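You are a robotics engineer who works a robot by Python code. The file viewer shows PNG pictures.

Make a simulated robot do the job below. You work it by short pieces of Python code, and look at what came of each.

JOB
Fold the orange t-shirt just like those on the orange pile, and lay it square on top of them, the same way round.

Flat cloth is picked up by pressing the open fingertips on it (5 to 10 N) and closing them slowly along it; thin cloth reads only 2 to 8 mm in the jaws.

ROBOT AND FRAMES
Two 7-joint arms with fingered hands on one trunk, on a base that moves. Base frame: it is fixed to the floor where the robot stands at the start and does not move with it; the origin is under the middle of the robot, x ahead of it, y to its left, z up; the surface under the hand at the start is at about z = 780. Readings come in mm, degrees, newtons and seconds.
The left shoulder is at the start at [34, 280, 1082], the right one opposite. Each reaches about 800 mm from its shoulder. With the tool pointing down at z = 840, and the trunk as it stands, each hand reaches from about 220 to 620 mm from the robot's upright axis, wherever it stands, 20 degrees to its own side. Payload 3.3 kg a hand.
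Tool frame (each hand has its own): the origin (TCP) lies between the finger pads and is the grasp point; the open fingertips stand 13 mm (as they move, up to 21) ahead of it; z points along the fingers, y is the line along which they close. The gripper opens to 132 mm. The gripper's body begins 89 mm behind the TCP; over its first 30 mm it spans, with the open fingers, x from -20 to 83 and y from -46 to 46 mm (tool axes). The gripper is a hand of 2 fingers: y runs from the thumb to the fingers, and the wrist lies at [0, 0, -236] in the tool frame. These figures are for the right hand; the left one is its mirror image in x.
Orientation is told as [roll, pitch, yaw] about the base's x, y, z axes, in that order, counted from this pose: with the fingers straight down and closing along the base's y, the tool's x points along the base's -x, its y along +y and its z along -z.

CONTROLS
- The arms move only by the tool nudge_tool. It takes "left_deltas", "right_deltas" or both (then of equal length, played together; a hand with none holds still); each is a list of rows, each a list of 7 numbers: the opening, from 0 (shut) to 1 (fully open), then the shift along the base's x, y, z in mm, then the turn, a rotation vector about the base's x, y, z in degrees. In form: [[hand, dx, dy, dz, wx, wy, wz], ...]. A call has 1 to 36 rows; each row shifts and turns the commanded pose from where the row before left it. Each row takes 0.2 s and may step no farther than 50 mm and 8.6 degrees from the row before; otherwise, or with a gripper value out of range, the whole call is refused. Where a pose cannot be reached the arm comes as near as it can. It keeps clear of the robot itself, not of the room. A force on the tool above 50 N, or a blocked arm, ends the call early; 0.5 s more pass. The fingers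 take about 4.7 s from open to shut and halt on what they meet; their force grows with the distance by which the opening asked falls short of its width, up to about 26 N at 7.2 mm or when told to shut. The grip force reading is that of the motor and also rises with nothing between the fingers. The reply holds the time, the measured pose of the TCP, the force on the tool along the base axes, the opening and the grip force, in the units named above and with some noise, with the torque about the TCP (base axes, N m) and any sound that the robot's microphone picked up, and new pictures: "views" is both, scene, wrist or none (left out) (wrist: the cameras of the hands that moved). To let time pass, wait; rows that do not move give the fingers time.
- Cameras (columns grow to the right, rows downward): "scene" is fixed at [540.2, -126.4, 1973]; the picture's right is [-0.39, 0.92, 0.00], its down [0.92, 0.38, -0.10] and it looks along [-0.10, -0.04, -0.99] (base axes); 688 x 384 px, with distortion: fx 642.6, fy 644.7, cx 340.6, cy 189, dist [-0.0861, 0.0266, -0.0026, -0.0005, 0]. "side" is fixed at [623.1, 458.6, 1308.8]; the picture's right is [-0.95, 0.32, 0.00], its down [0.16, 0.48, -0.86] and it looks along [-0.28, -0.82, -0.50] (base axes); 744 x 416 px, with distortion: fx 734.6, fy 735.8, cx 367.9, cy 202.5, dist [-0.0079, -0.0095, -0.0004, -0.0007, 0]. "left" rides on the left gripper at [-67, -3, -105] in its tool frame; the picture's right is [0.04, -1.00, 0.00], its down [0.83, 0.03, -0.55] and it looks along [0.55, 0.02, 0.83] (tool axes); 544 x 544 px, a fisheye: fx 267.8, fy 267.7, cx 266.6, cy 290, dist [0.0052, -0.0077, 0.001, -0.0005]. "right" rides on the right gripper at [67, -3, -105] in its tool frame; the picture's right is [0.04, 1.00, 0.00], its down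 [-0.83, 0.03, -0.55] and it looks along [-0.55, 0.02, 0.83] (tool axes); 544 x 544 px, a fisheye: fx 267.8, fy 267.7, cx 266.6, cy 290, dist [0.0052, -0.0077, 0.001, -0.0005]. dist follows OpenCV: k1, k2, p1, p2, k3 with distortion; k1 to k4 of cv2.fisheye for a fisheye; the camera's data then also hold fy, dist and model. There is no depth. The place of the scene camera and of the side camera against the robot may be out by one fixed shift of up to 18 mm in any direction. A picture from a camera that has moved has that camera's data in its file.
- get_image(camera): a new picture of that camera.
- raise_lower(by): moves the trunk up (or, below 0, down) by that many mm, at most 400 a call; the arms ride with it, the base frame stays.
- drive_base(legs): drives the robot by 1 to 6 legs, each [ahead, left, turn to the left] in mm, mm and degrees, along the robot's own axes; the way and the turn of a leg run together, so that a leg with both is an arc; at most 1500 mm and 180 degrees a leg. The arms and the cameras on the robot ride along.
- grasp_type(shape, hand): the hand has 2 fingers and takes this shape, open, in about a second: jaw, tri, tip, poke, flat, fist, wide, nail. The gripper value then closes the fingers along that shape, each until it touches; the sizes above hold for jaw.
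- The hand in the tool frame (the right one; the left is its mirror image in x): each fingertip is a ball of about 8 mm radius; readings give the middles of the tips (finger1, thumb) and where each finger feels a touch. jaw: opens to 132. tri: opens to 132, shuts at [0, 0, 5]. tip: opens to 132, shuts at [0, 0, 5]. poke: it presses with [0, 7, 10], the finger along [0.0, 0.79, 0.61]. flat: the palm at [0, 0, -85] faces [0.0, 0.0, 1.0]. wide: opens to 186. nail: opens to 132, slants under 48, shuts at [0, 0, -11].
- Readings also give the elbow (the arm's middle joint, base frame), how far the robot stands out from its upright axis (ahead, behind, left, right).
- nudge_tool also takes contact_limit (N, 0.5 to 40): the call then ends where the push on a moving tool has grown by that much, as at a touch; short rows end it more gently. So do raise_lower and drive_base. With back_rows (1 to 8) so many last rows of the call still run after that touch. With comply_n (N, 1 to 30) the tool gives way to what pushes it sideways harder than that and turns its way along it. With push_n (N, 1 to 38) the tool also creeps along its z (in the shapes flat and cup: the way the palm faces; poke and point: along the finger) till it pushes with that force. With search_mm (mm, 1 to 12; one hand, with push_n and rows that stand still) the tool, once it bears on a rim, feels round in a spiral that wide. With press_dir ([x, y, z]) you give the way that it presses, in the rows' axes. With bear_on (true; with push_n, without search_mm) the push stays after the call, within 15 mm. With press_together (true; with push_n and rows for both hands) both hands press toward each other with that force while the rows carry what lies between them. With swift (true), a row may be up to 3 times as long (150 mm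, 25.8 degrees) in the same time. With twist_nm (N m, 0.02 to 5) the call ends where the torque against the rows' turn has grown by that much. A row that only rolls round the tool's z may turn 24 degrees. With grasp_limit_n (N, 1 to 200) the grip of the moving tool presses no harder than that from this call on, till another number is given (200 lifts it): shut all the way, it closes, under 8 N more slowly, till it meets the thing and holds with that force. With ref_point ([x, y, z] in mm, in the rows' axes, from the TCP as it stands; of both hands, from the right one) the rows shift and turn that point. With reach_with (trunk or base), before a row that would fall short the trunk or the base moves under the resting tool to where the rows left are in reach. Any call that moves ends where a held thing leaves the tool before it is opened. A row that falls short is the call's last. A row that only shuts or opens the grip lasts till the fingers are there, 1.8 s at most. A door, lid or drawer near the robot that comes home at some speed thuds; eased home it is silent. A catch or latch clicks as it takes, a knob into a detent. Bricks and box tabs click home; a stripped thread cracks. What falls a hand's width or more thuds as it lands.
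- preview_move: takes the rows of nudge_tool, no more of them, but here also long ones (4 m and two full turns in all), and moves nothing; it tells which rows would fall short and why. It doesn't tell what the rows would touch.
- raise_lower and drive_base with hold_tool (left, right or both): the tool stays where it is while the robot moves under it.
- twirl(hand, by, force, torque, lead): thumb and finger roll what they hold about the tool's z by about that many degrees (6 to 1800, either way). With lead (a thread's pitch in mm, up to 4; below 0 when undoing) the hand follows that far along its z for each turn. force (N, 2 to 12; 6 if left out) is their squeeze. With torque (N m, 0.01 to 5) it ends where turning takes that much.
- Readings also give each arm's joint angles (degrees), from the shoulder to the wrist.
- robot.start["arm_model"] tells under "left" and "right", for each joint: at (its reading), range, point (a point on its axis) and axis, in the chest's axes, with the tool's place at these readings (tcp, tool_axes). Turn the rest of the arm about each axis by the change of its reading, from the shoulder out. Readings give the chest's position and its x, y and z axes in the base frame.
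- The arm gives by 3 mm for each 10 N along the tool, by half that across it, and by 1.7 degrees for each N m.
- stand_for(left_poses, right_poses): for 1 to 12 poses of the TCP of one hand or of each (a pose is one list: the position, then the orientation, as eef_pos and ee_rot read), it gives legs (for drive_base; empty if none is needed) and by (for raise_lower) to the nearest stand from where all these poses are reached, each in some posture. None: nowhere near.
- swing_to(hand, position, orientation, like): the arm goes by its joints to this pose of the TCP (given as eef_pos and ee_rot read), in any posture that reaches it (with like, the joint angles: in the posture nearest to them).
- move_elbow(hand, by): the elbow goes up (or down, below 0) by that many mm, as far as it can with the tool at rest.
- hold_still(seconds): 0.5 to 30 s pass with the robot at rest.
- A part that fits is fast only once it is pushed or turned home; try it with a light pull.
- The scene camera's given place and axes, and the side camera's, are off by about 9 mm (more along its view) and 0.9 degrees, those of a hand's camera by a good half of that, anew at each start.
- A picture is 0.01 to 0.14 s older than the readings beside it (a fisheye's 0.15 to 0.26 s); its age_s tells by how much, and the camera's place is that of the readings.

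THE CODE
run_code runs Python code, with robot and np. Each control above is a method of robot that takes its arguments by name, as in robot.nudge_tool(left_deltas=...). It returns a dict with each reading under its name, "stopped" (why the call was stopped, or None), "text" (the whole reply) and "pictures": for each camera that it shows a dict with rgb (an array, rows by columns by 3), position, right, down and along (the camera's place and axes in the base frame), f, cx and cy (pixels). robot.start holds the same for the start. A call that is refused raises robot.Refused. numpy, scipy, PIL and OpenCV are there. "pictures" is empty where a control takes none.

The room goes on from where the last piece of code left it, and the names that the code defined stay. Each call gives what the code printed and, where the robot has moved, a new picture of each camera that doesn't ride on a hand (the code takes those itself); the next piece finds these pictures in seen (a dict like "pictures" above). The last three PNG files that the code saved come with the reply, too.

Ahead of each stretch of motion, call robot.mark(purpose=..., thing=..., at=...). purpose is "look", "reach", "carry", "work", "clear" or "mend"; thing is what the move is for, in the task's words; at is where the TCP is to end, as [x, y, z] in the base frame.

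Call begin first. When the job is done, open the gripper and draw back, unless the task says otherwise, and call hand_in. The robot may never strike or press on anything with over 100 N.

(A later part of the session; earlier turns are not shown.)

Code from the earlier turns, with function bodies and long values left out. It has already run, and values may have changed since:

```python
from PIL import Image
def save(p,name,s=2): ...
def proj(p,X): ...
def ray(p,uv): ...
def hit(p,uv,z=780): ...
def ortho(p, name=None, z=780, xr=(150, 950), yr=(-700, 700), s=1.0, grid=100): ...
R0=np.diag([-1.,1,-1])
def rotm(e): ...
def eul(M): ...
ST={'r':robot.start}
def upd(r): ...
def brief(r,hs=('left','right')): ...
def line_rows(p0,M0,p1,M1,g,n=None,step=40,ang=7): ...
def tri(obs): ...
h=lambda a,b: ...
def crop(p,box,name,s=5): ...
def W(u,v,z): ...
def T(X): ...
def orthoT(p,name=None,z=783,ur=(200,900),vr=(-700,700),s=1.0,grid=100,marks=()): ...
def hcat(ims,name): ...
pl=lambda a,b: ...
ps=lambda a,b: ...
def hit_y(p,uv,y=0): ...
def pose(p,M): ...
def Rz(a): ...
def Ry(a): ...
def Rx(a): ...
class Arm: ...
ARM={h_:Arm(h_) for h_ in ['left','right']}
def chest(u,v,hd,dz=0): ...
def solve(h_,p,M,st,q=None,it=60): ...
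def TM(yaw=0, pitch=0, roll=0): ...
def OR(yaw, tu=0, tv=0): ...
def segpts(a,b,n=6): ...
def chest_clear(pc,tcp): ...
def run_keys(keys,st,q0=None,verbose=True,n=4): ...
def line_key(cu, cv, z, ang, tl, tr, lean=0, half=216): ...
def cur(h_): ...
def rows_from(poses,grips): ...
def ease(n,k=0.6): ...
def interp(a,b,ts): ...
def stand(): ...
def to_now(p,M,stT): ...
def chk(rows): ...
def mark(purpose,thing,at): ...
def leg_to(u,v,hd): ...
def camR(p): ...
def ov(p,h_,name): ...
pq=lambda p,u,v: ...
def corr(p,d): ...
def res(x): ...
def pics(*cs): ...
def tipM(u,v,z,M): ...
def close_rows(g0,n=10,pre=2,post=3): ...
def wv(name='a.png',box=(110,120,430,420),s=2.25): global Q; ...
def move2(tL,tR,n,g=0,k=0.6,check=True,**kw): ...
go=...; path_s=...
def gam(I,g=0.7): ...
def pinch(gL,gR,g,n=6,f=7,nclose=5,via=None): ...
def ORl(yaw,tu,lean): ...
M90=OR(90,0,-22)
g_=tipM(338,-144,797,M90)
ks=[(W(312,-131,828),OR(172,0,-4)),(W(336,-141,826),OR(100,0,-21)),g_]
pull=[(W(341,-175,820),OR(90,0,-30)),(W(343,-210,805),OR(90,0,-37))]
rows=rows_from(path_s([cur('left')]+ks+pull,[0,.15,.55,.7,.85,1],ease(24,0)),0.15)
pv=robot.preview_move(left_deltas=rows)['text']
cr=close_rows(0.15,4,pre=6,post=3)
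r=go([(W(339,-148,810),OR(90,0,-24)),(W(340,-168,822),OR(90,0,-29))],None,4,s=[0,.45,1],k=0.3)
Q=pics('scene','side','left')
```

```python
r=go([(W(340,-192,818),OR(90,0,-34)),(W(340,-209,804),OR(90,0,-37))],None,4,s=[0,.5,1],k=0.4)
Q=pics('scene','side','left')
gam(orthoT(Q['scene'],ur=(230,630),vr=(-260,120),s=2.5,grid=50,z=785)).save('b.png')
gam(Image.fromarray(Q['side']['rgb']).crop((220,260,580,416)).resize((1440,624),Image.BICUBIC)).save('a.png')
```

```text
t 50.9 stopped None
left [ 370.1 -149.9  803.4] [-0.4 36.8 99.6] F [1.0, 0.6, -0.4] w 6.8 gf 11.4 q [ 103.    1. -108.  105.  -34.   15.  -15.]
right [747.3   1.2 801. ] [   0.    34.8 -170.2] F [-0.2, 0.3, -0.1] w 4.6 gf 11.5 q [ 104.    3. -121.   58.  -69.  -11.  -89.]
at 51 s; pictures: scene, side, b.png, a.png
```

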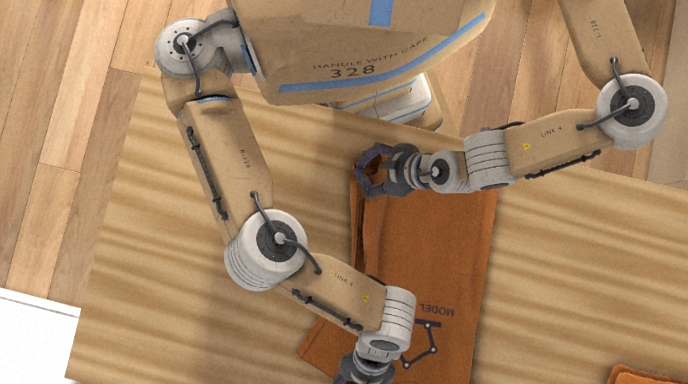

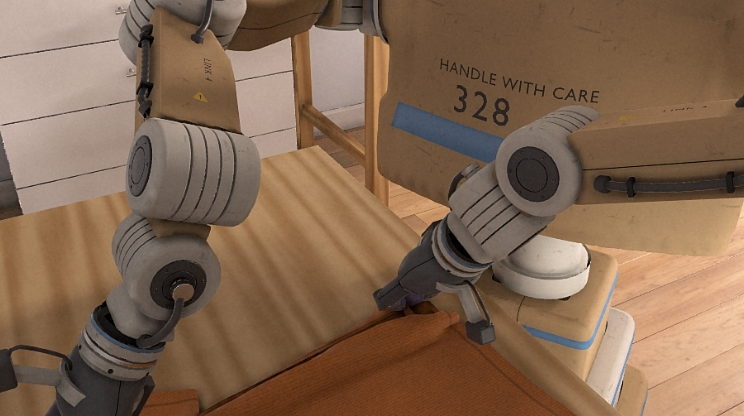

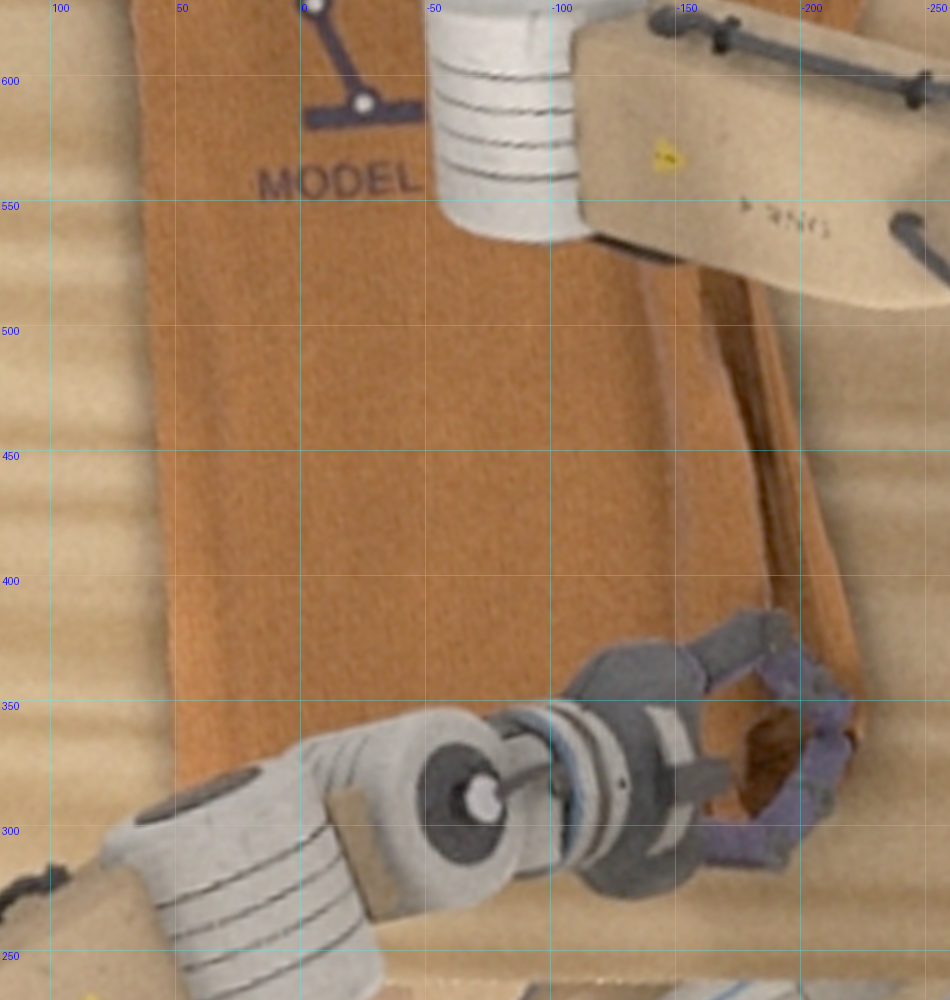

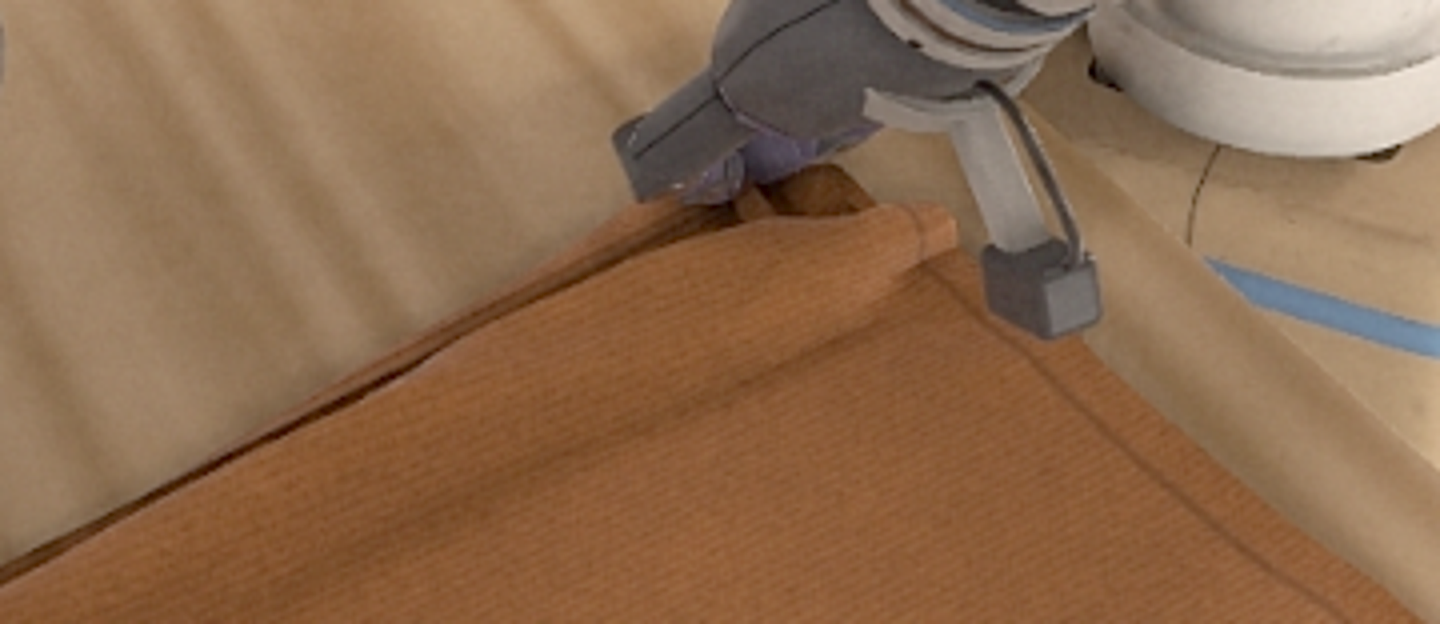

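```python
r=upd(robot.nudge_tool(left_deltas=[[0.24,0,0,0,0,0,0]]))
r=go([(W(338,-196,832),OR(93,0,-33)),(W(315,-130,850),OR(176,0,-5))],None,17,g=(0.28,0),s=[0,.17,1],k=0.25)
Q=pics('scene','side','left')
gam(orthoT(Q['scene'],ur=(230,730),vr=(-290,120),s=2,grid=50,z=785)).save('b.png')
gam(orthoT(Q['left'],ur=(260,480),vr=(-260,80),s=4,grid=20,z=785)).save('a.png')
```

```text
t 56.0 stopped None
left [332.2 -75.7 850.1] [   5.3    0.3 -174.2] F [0.3, -0.1, -0.1] w 36.4 gf 0.1 q [119.  -8. -97. 109. -67.  21.  82.]
right [747.3   1.1 800.9] [   0.    34.8 -170.2] F [-0.1, 0.5, 0.0] w 4.6 gf 12.0 q [ 104.    3. -121.   58.  -68.  -11.  -90.]
at 56 s; pictures: scene, side, b.png, a.png
```

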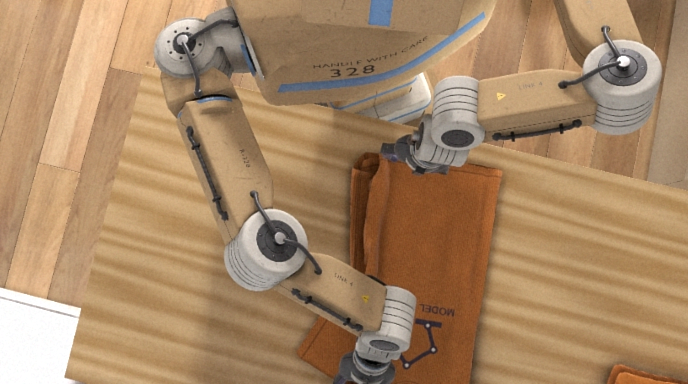

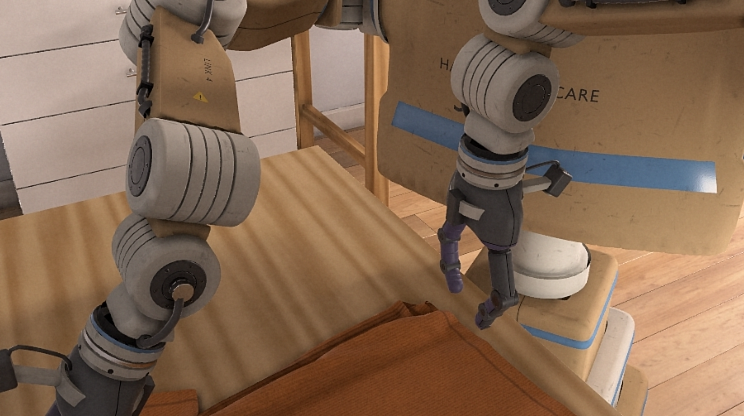

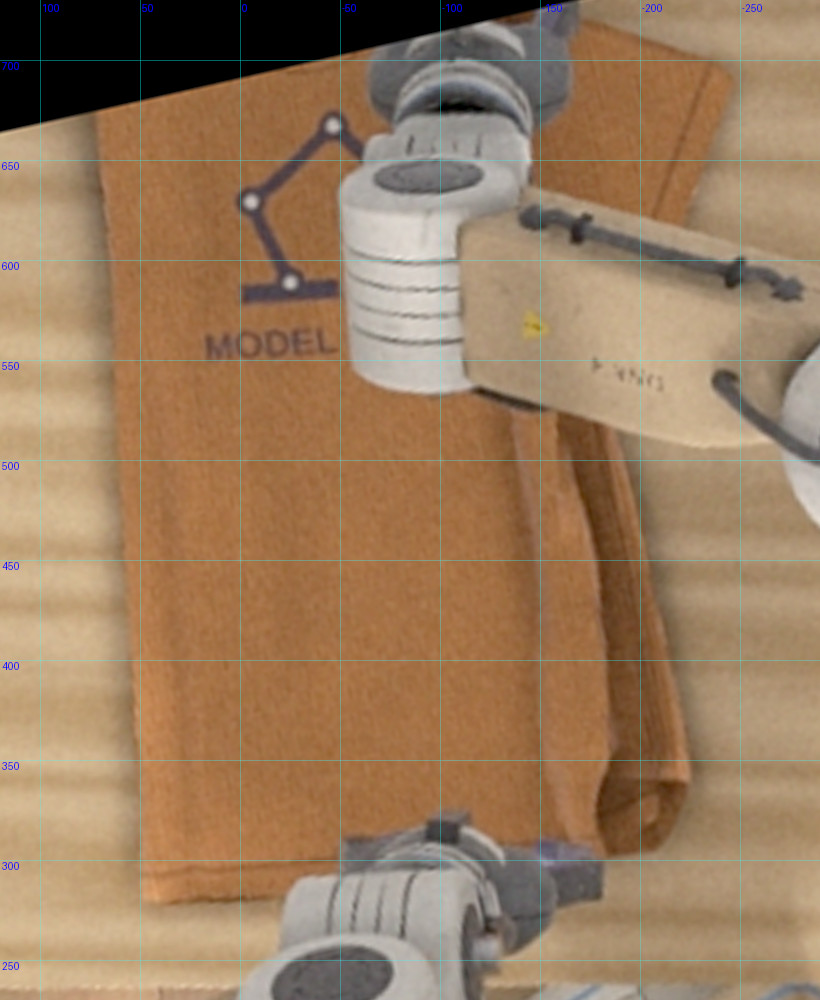

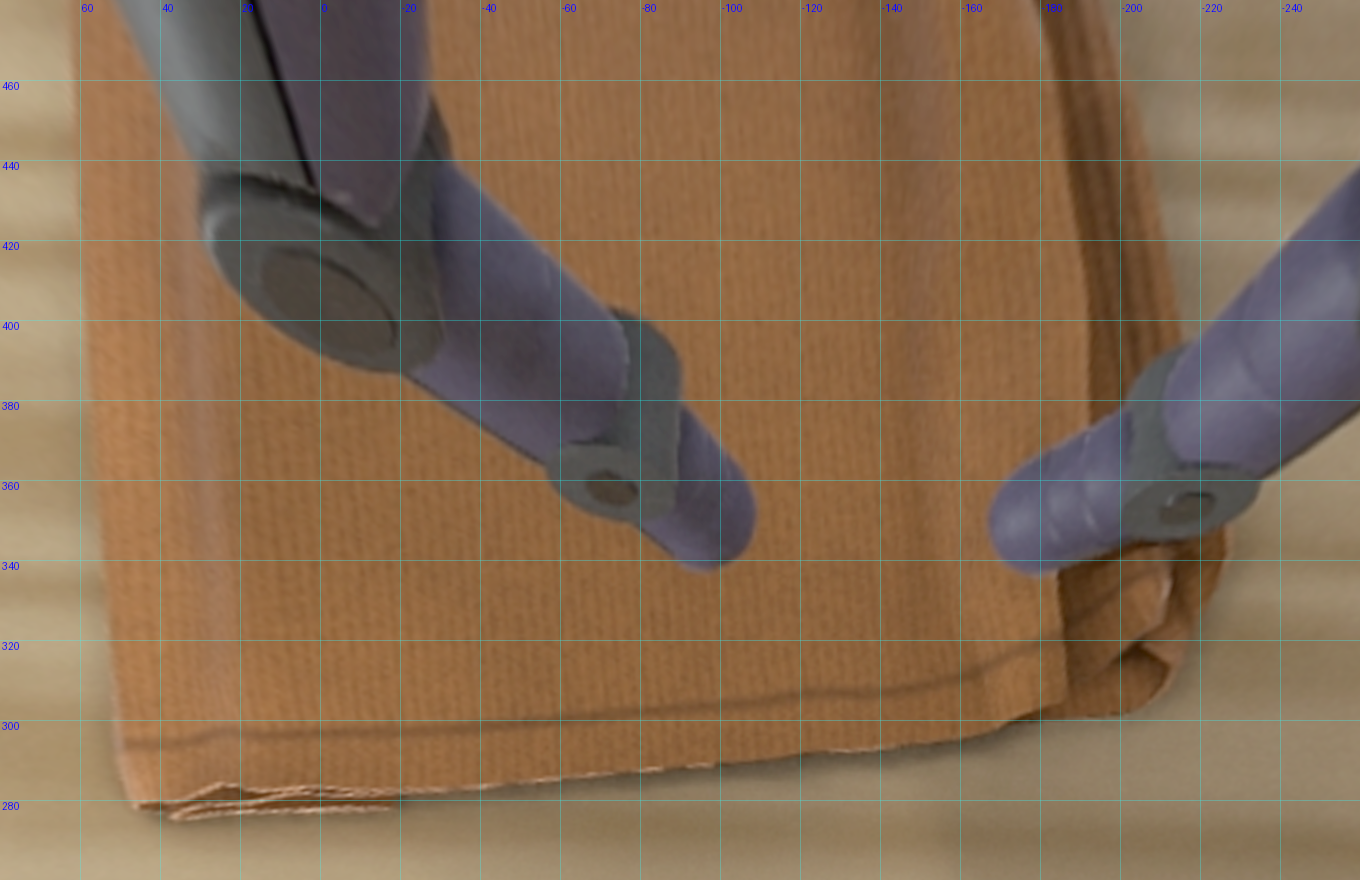

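```python
gL=tipM(311,-126,795,OR(184))
mark('reach','orange t-shirt',gL[0]-[0,0,6])
pinch(gL,None,0.37,n=6,nclose=9)
ang=np.radians(3.7)
def Sh(a,w,z): return W(290+a*np.cos(ang)-w*np.sin(ang),-61+a*np.sin(ang)+w*np.cos(ang),z)
def iSh(X):
    t=T(X); du,dv=t[0]-290,t[1]+61; return np.array([du*np.cos(ang)+dv*np.sin(ang),-du*np.sin(ang)+dv*np.cos(ang),t[2]])
print(iSh(cur('left')[0]),iSh(cur('right')[0]))
wv(box=(120,140,420,400),s=2.5)
```

```text
t 57.5 stopped None
left [328.3 -72.4 799.9] [-1.000e-01  1.000e-01 -1.664e+02] F [0.1, 0.0, 0.0] w 48.1 gf 0.0 q [ 115.  -14. -103.  107.  -67.   14.   92.]
right [747.4   1.  800.9] [   0.    34.8 -170.2] F [0.0, 0.4, -0.1] w 4.6 gf 11.2 q [ 104.    3. -121.   58.  -69.  -11.  -90.]
t 63.3 stopped None
left [328.1 -72.2 793.1] [  -0.2    0.2 -166.4] F [-0.4, 0.1, 6.7] w 9.5 gf 25.9 q [ 114.  -14. -104.  107.  -67.   13.   92.]
right [747.3   0.9 801. ] [   0.    34.8 -170.2] F [0.2, 0.6, 0.0] w 4.6 gf 12.0 q [ 104.    3. -121.   58.  -68.  -11.  -90.]
[[-0.3, 7.0, 2.7], [0.3, -9.2, 2.8]] [[0.6, 5.5, 3.2], [0.4, -8.6, 4.2]]
[ 17.23133864 -66.15561128 793.1       ] [442.00455789 -91.45308551 801.        ]
at 64 s; pictures: scene, side, a.png
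```

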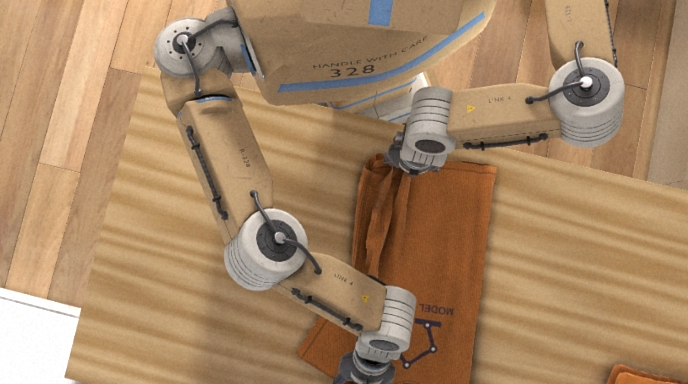

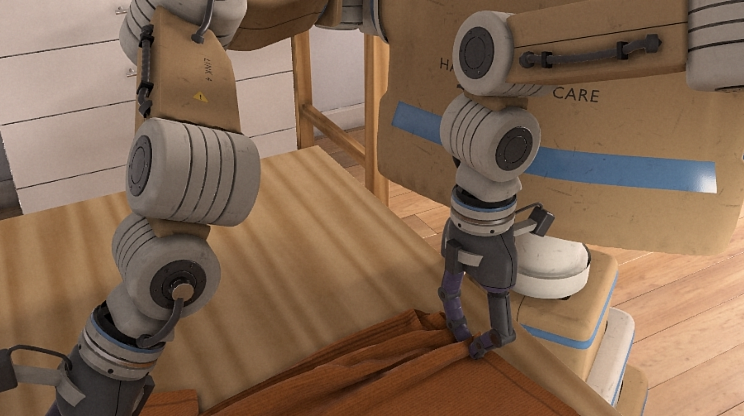

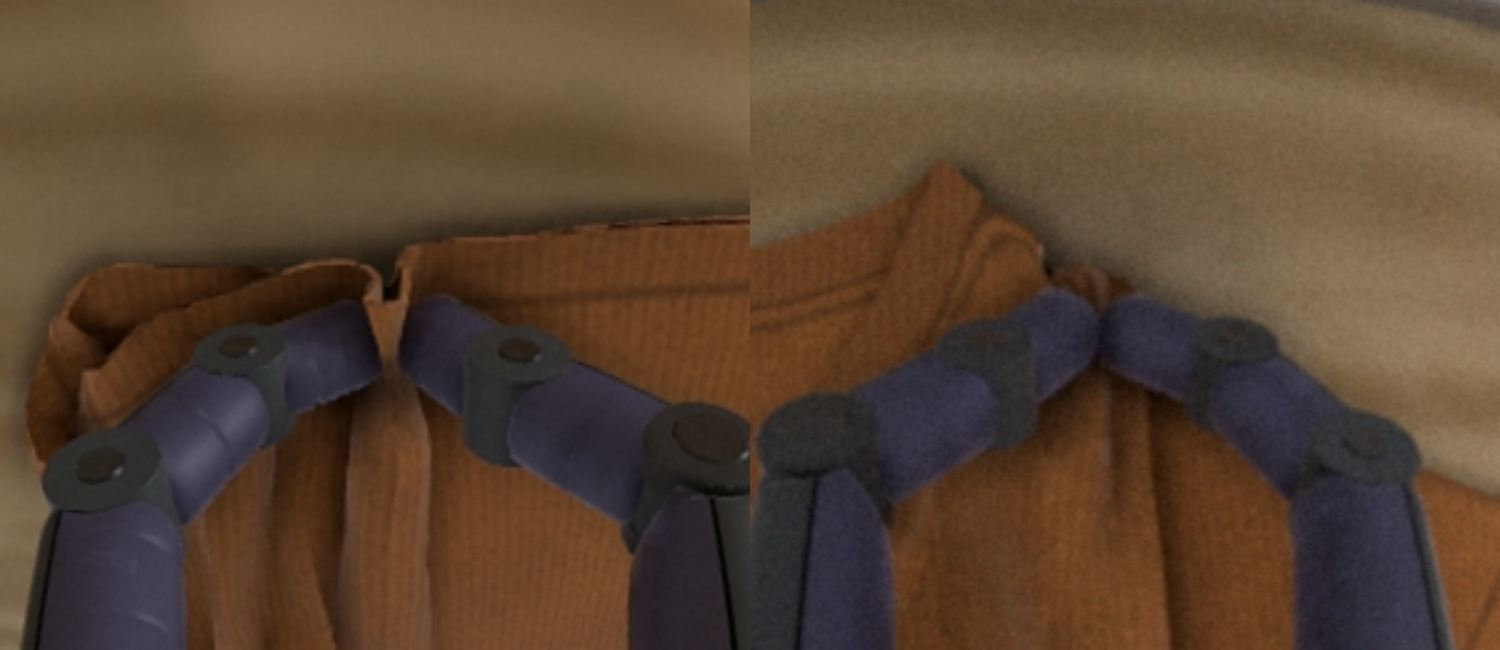

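```python
def ORs(tu,lean,yaw=180): return Rz(9.6+3.7)@Rx(lean)@Ry(-tu)@Rz(yaw)@R0
aL,aR=17,443
mark('work','orange t-shirt',Sh(aL,100,925))
r=go([(Sh(aL,-45,830),ORs(0,4)),(Sh(aL,15,885),ORs(0,12))],[(Sh(aR,-65,836),ORl(180,35,8)),(Sh(aR,5,900),ORl(180,35,22))],7,s=[0,.35,1],k=0.5)
wv(box=(0,0,544,544),s=1.4)
Q['scene']=pics('scene')['scene']
gam(orthoT(Q['scene'],ur=(230,730),vr=(-290,120),s=2,grid=50,z=785)).save('b.png')
```

```text
t 65.6 stopped None
left [309.5   6.4 882.9] [-1.190e+01 -1.000e-01 -1.669e+02] F [0.1, 0.1, -0.1] w 9.4 gf 25.3 q [ 134.   -9. -104.  111.  -69.   30.   87.]
right [726.   95.1 900.4] [-26.2  32.2 174.6] F [-0.3, 0.5, -0.3] w 4.4 gf 11.7 q [ 111.    4. -112.   58.  -61.  -11.  -84.]
at 67 s; pictures: scene, side, a.png, b.png
```

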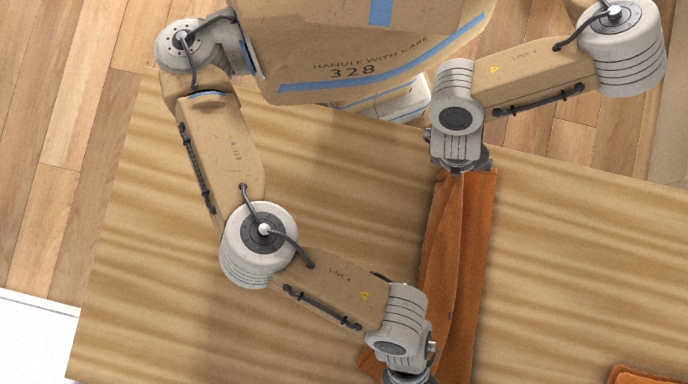

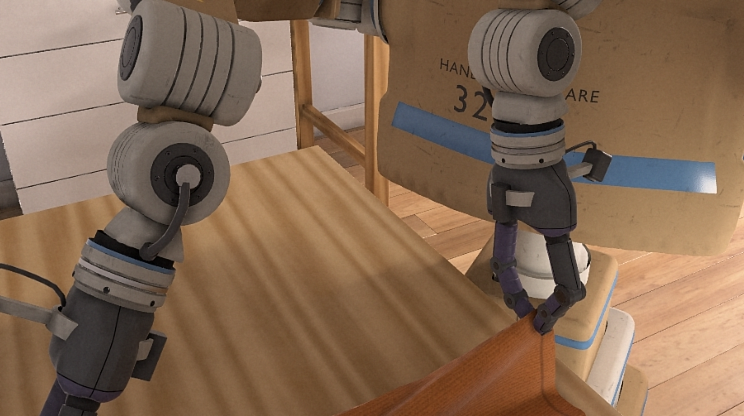

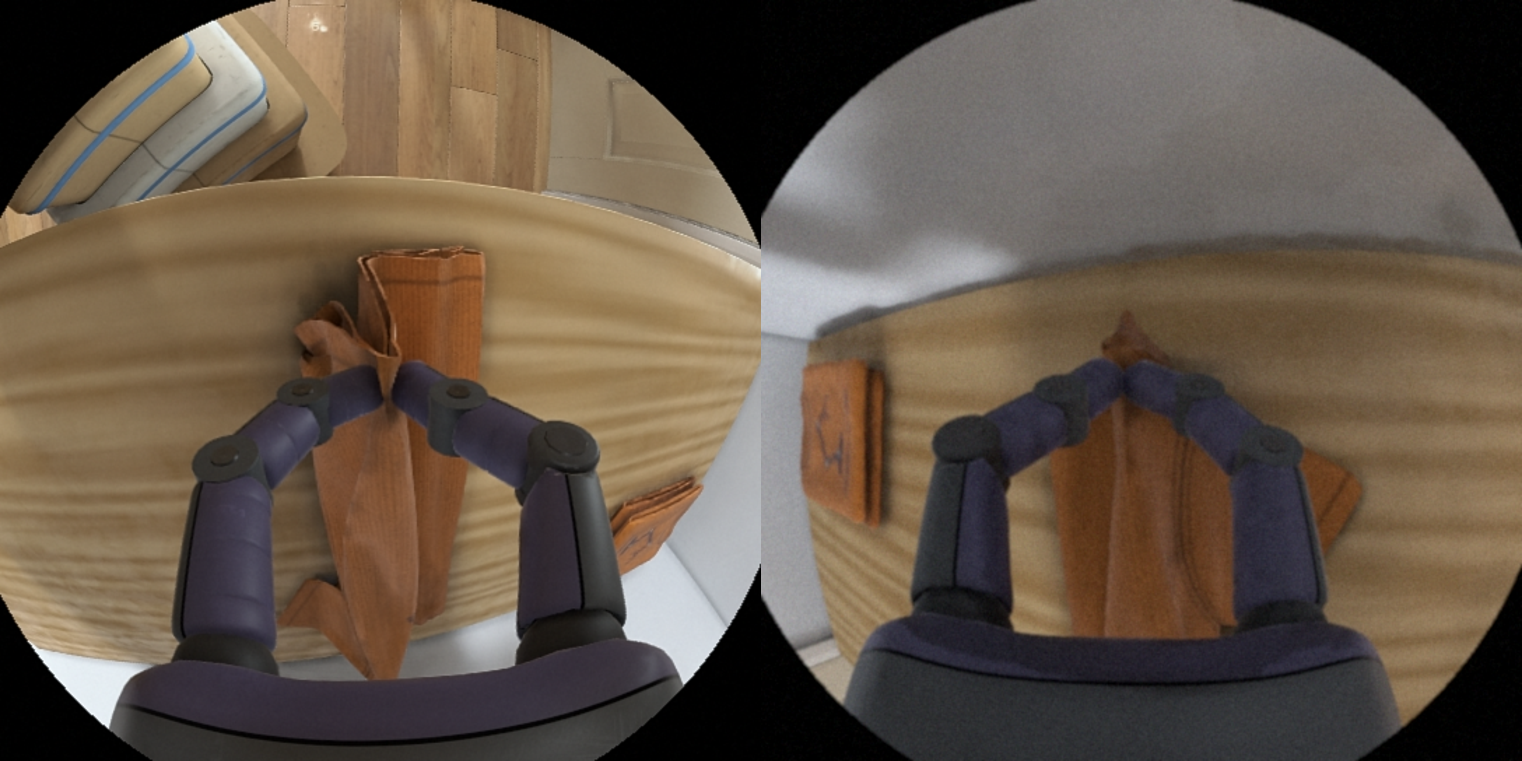

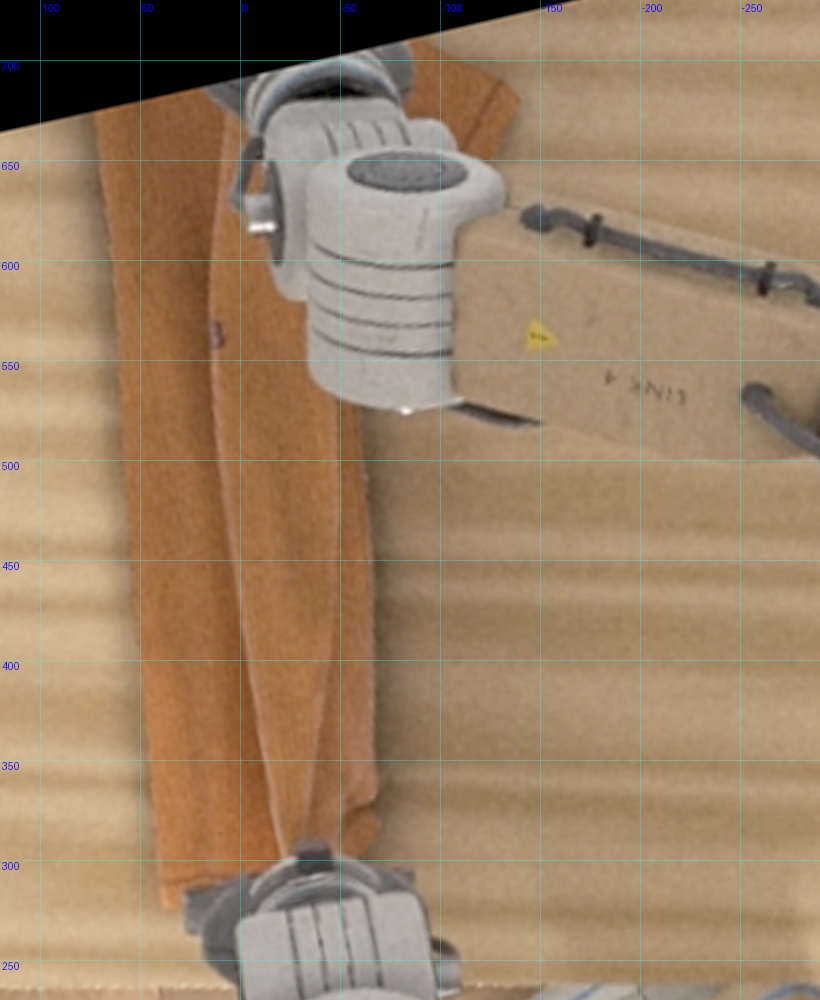

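```python
r=go([(Sh(aL,70,918),ORs(0,20)),(Sh(aL,108,932),ORs(0,26))],[(Sh(aR,75,960),ORl(180,35,42)),(Sh(aR,128,988),ORl(180,35,57))],8,s=[0,.55,1],k=0.6)
wv(box=(0,0,544,544),s=1.4)
Q['scene']=pics('scene')['scene']
gam(orthoT(Q['scene'],ur=(230,730),vr=(-190,220),s=2,grid=50,z=785)).save('b.png')
```

```text
t 69.3 stopped None
left [287.8  97.9 931.1] [-2.610e+01 -1.000e-01 -1.666e+02] F [-0.3, -0.1, -0.2] w 8.8 gf 26.3 q [ 148.   -9. -116.  112.  -68.   35.   77.]
right [698.5 215.  987.7] [-61.9  18.3 159.2] F [-0.5, 0.5, 0.0] w 4.4 gf 11.7 q [ 107.    5. -104.   56.  -34.  -20.  -78.]
at 71 s; pictures: scene, side, a.png, b.png
```

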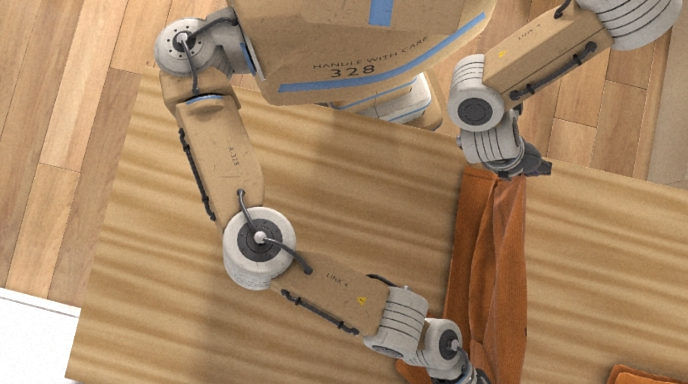

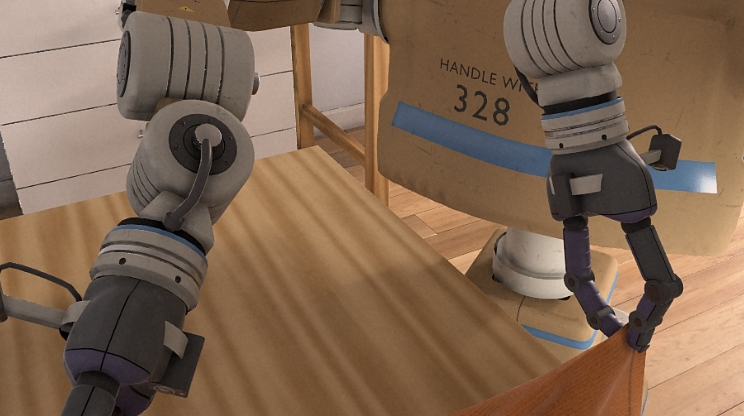

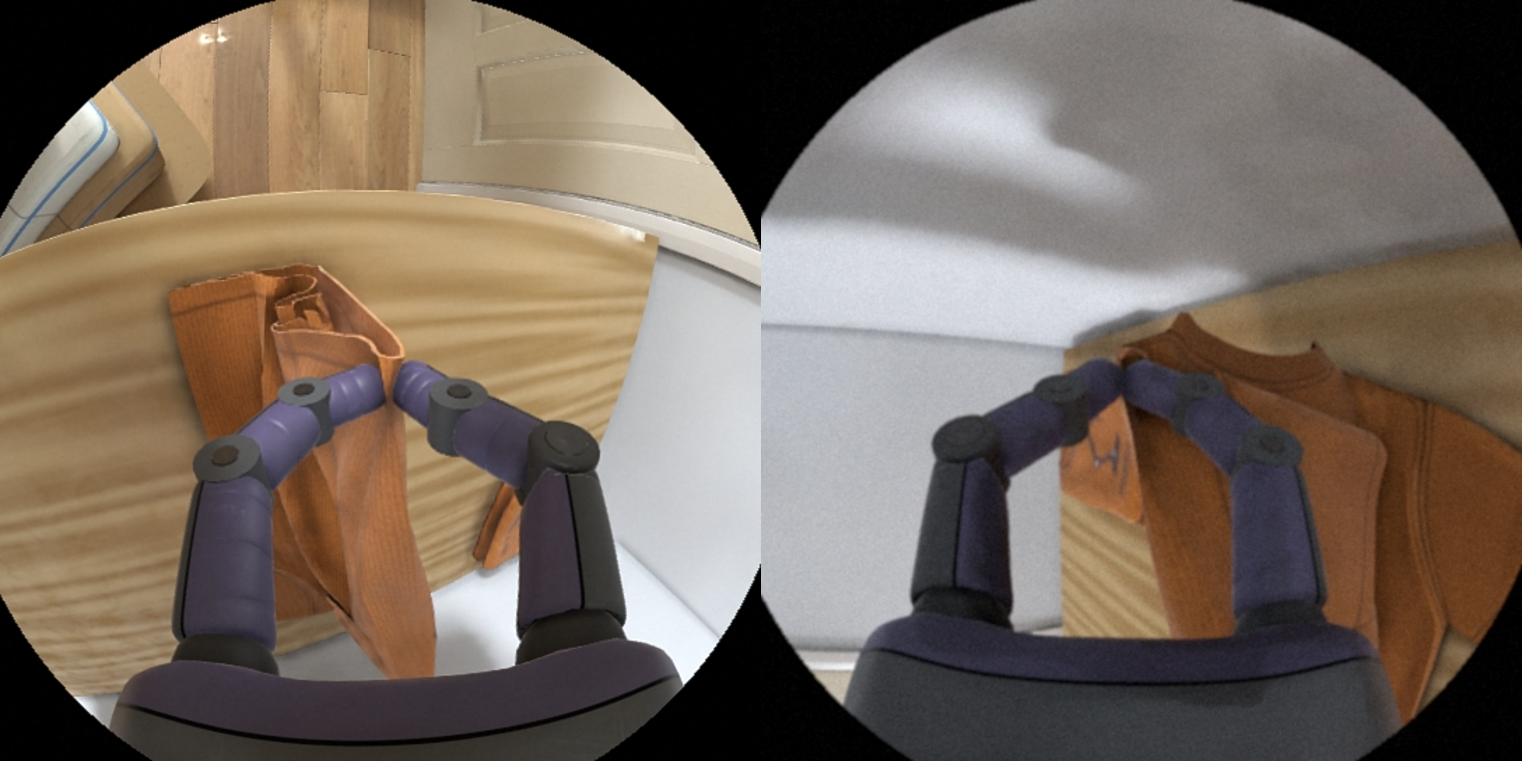

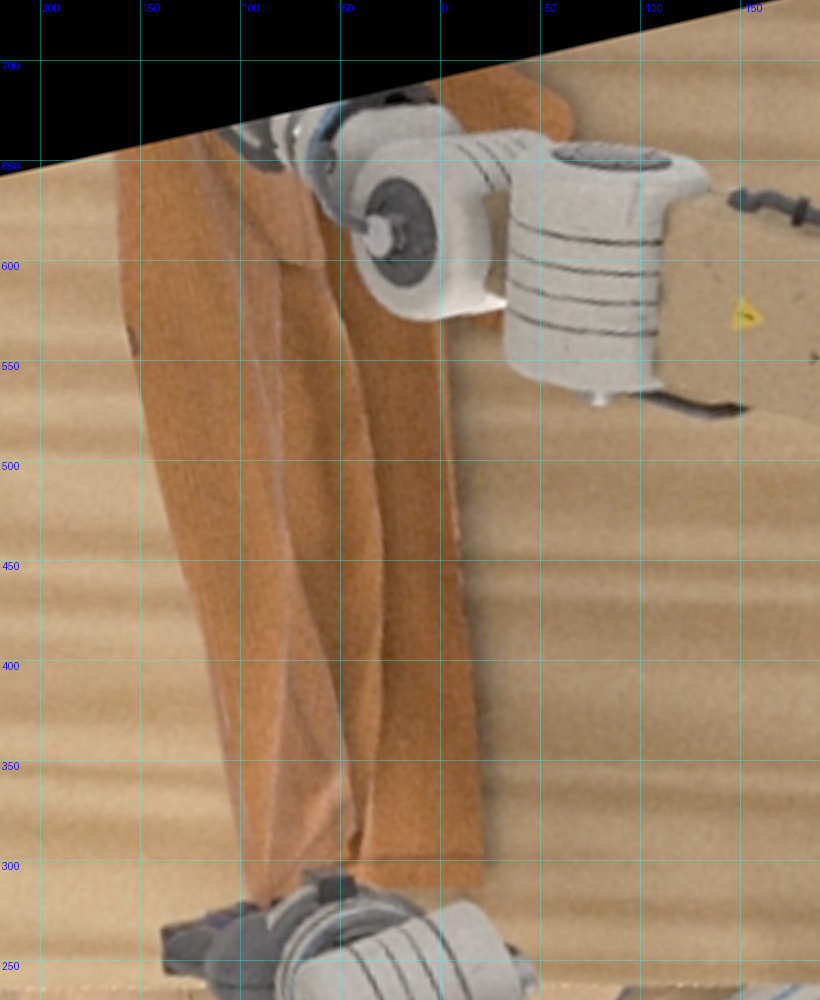

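```python
gam(Image.fromarray(Q['left']['rgb']).crop((110,170,330,490)).resize((880,1280),Image.BICUBIC)).save('a.png')
gam(Image.fromarray(Q['right']['rgb']).crop((230,200,544,544)).resize((942,1032),Image.BICUBIC)).save('b.png')
r=robot.get_image(camera='left'); print(ST['r']['left_mean force'] if 'left_mean force' in ST['r'] else '')
print(iSh(hit(Q['left'],(169/1.4,292/1.4),784)))
```

```text
[  1.01205766  38.94097303 784.        ]
at 74 s; pictures: a.png, b.png
```

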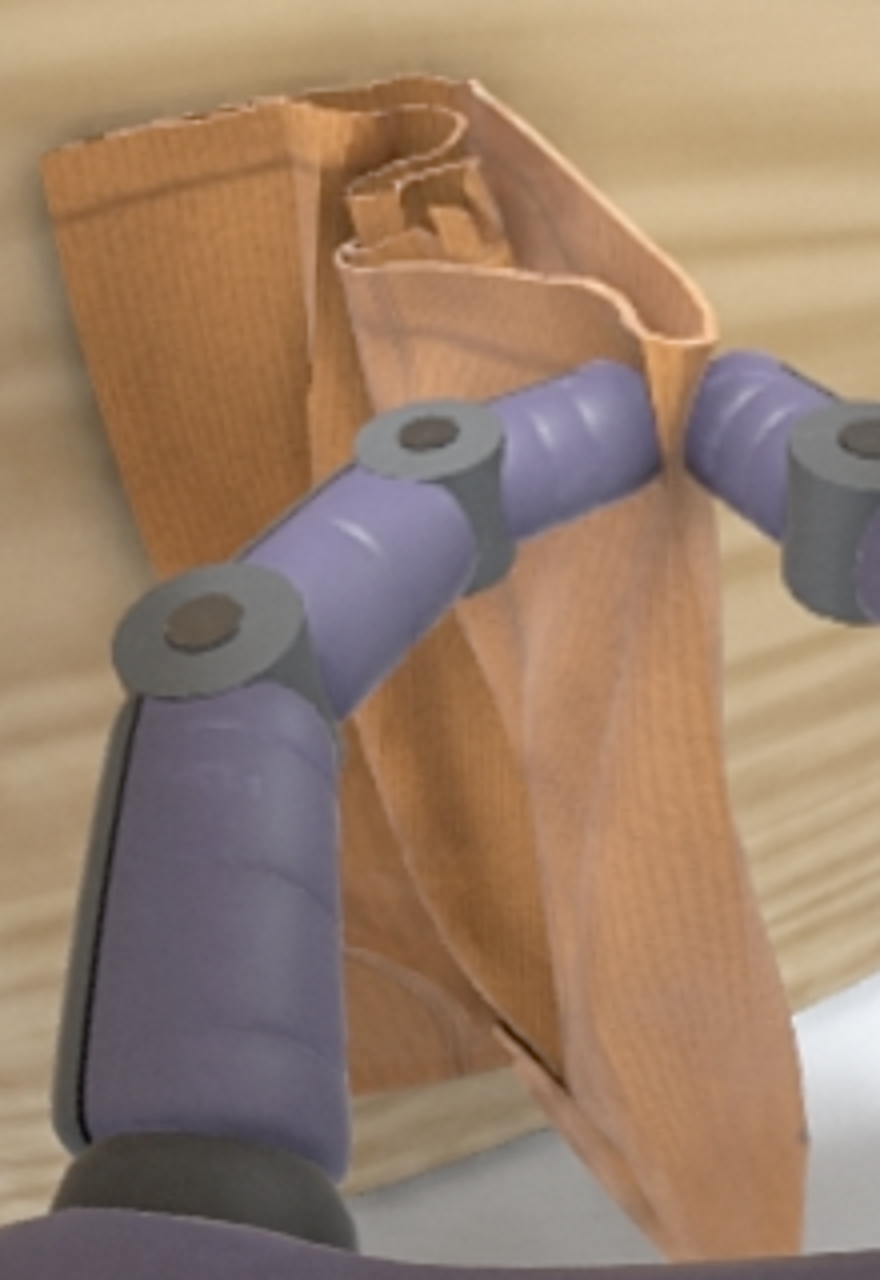

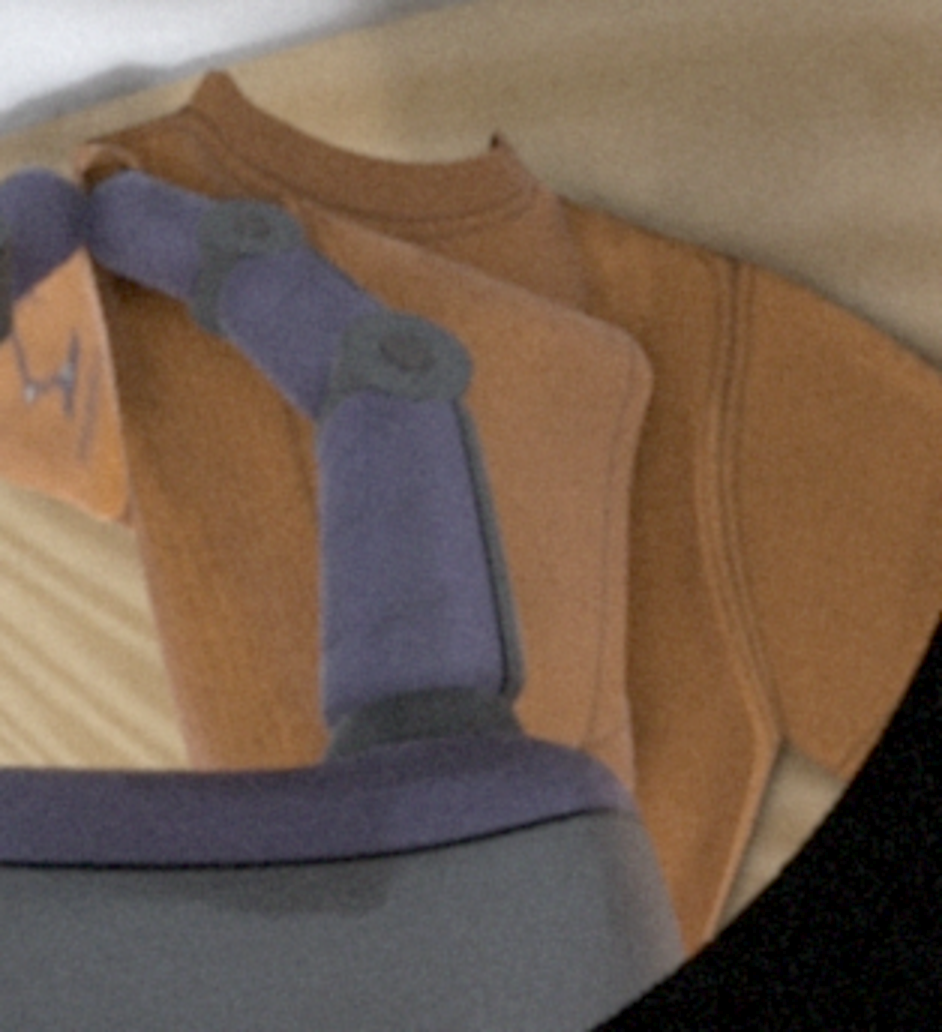

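```python
qn={h_:ST['r'][h_+'_joint angles'] for h_ in ARM}
print(stand())
def K(l,r): return {'left':l,'right':r}
keys=[K((Sh(aL,120,925),ORs(0,-15)),cur('right')),K((Sh(aL,190,860),ORs(0,-10)),(Sh(aR,215,895),ORl(180,35,35))),K((Sh(aL,248,803),ORs(0,-10)),(Sh(aR,296,808),ORl(180,35,22)))]
for st in [(95,-25,34,0),(95,0,34,0),(95,-25,40,0)]:
    print(st); run_keys(keys,st,qn)
print(T(Sh(aR,296,808)),T(Sh(aL,248,803)))
```

```text
(np.float64(94.87849596549765), np.float64(-265.338559209409), 33.8, 0.5)
(95, -25, 34, 0)
   0 l [132.  -3. -95. 112. -50.  31.  99.] err 0 0 mg 20 chest 22 elb [ 181.  318. 1259.]
   0 r [ 115.   54. -105.  113.  -36.  -29.  -78.] err 0 0 mg 31 chest 153 elb [ 556. -320. 1142.]
      arms apart 336.0
   1 l [ 125.    2. -104.  118.  -53.   22.   92.] err 0 0 mg 25 chest 40 elb [ 188.  352. 1228.]
   1 r [ 110.   22. -110.   86.  -51.  -25.  -74.] err 0 0 mg 33 chest 94 elb [ 554. -158. 1149.]
      arms apart 304.0
   2 l [ 118.    9. -113.  120.  -53.   13.   81.] err 0 0 mg 24 chest 64 elb [ 182.  394. 1188.]
   2 r [  94.  -10. -110.   31.  -53.  -14.  -95.] err 0 0 mg 13 chest 35 elb [ 472.  -17. 1074.]
      arms apart 273.0
(95, 0, 34, 0)
   0 l [133.  -7. -93. 110. -50.  31. 102.] err 0 0 mg 16 chest 11 elb [ 189.  322. 1259.]
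   0 r [ 115.   59. -105.  116.  -36.  -28.  -80.] err 0 0 mg 28 chest 161 elb [ 548. -320. 1137.]
      arms apart 336.0
   1 l [ 125.   -2. -101.  117.  -54.   21.   95.] err 0 0 mg 21 chest 31 elb [ 198.  358. 1225.]
   1 r [ 111.   27. -110.   92.  -52.  -27.  -74.] err 0 0 mg 32 chest 103 elb [ 560. -158. 1150.]
      arms apart 304.0
   2 l [ 116.    5. -110.  119.  -54.   12.   85.] err 0 0 mg 25 chest 56 elb [ 195.  404. 1184.]
   2 r [  98.   -2. -112.   49.  -54.  -18.  -87.] err 0 0 mg 21 chest 50 elb [ 502.  -22. 1090.]
      arms apart 283.0
(95, -25, 40, 0)
   0 l [133.  -8. -95. 106. -49.  34.  93.] err 0 0 mg 15 chest 10 elb [ 157.  303. 1257.]
   0 r [ 117.   65. -105.  120.  -41.  -32.  -76.] err 0 0 mg 24 chest 168 elb [ 572. -320. 1133.]
      arms apart 336.0
   1 l [ 124.   -3. -103.  112.  -54.   24.   85.] err 0 0 mg 20 chest 29 elb [ 164.  339. 1223.]
   1 r [ 112.   32. -111.   96.  -55.  -29.  -69.] err 0 0 mg 29 chest 112 elb [ 579. -155. 1153.]
      arms apart 304.0
   2 l [ 116.    3. -111.  112.  -54.   16.   74.] err 0 0 mg 26 chest 52 elb [ 158.  380. 1183.]
   2 r [ 100.    3. -116.   54.  -55.  -18.  -80.] err 0 0 mg 26 chest 59 elb [ 519.  -22. 1098.]
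      arms apart 287.0
[712.97505565 262.97083556 808.        ] [290.96055306 187.58012257 803.        ]
at 74 s; pictures: none, as the robot has not moved
```

```python
mark('work','orange t-shirt',Sh(aR,296,808))
r=go([(Sh(aL,122,926),ORs(0,-15))],None,7,k=0.3)
if r:
    lg=leg_to(95,-15,34); print(lg)
    r=upd(robot.drive_base(legs=[lg],hold_tool='both')); brief(r); print(stand(),iSh(cur('left')[0]),iSh(cur('right')[0]))
    wv(box=(0,0,544,544),s=1.4)
```

```text
t 75.9 stopped None
left [284.3 111.  926. ] [ 1.500e+01  1.000e-01 -1.665e+02] F [0.7, 0.2, -0.4] w 8.7 gf 25.6 q [ 138.   27. -121.  110.  -53.   42.   58.]
right [697.6 215.5 987.6] [-61.9  18.4 159.3] F [-0.4, 0.3, 0.0] w 4.4 gf 11.7 q [ 107.    5. -104.   56.  -34.  -20.  -78.]
[139.83828929642004, 207.52184731929935, 0.10000000000000142]
t 81.7 stopped None
left [283.2 109.6 926.2] [ 1.520e+01  1.000e-01 -1.665e+02] F [0.6, 0.2, -0.3] w 8.7 gf 26.2 q [135.  -4. -96. 112. -46.  32. 102.]
right [696.2 213.8 987.6] [-61.9  18.3 159.2] F [-0.5, 0.3, -0.4] w 4.4 gf 12.0 q [ 115.   57. -104.  115.  -38.  -29.  -79.]
(np.float64(94.61874373365714), np.float64(-10.831128023641748), 33.6, -0.40000000000009095) [ 15.35864947 121.09754099 926.2       ] [441.25270654 127.49223808 987.6       ]
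at 82 s; pictures: scene, side, a.png
```

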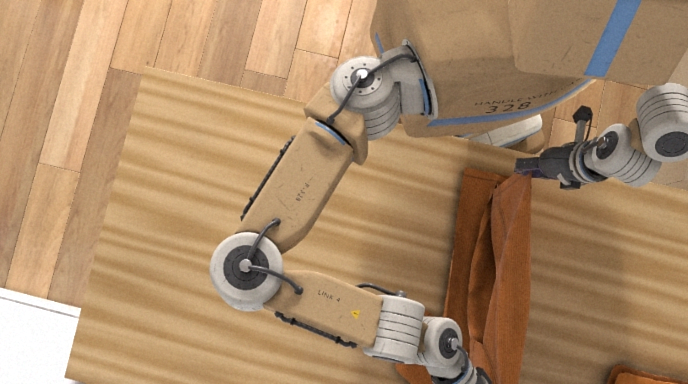

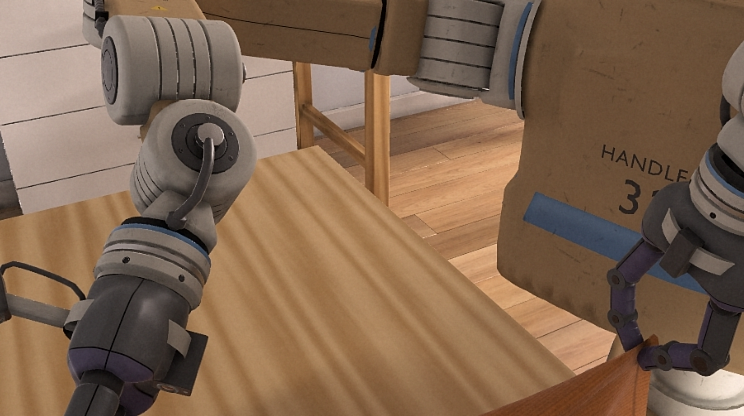

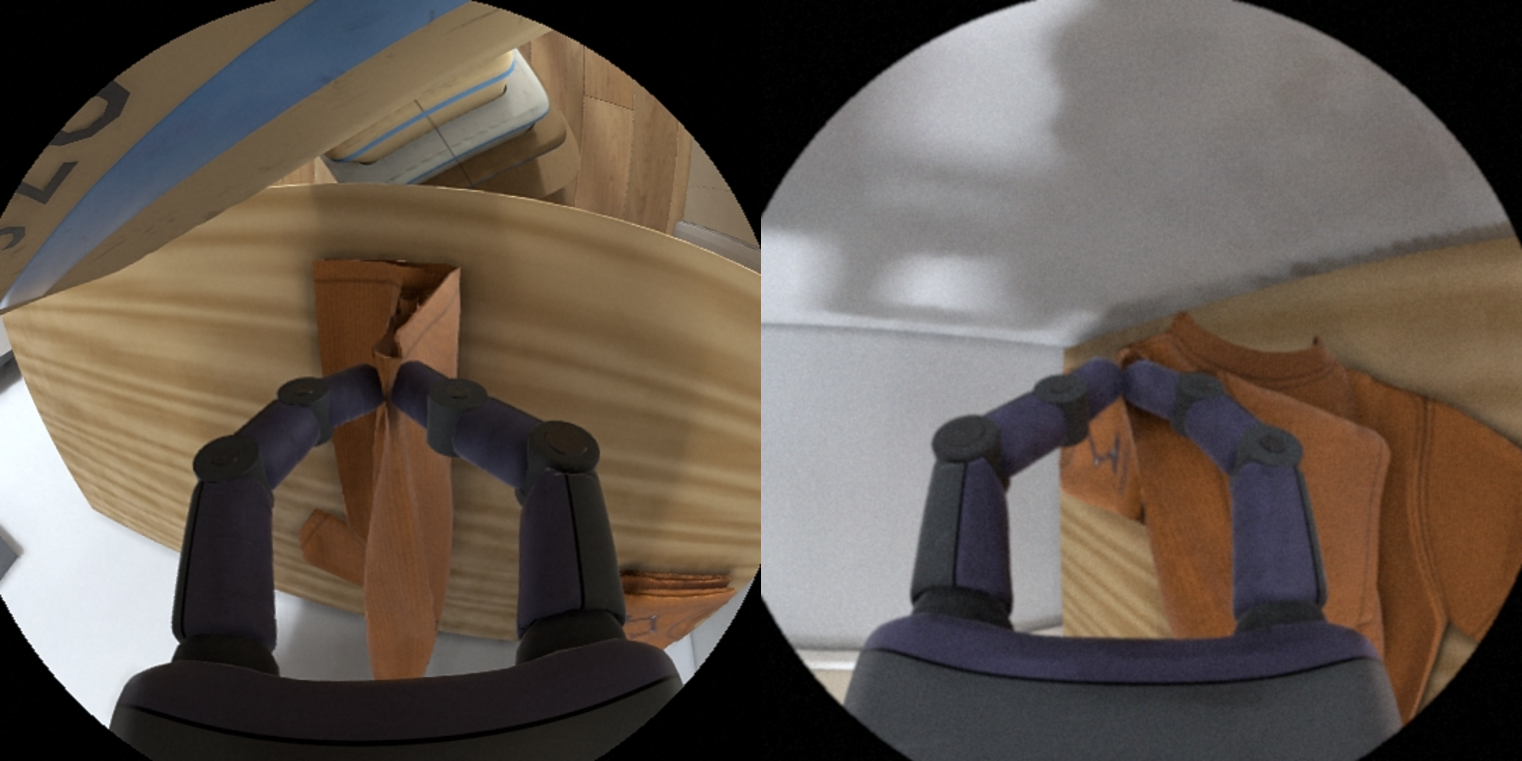

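```python
mark('work','orange t-shirt',Sh(aR,300,808))
r=go([(Sh(aL,195,866),ORs(0,-12)),(Sh(aL,258,806),ORs(0,-10))],[(Sh(aR,222,895),ORl(180,35,36)),(Sh(aR,300,809),ORl(180,35,22))],12,s=[0,.52,1],k=0.6)
wv(box=(0,0,544,544),s=1.4)
Q['scene']=pics('scene')['scene']
gam(orthoT(Q['scene'],ur=(230,730),vr=(-100,340),s=2,grid=50,z=785)).save('b.png')
gam(orthoT(Q['left'],ur=(250,480),vr=(-40,260),s=4,grid=20,z=787)).save('c.png')
```

```text
t 84.9 stopped stopped in row 11 (right hand): the held thing left the tool; the commanded pose is now the measured one
left [253.9 237.6 813.1] [ 1.050e+01 -1.000e-01 -1.666e+02] F [0.6, 0.3, -0.1] w 8.7 gf 26.2 q [ 124.    7. -116.  121.  -46.   16.   85.]
right [659.7 374.8 819.6] [-27.8  31.6 174.2] F [0.1, 0.4, -0.1] w 0.0 gf 0.1 q [ 100.   -2. -113.   50.  -54.  -16.  -85.]
at 87 s; pictures: scene, side, a.png, b.png, c.png
```

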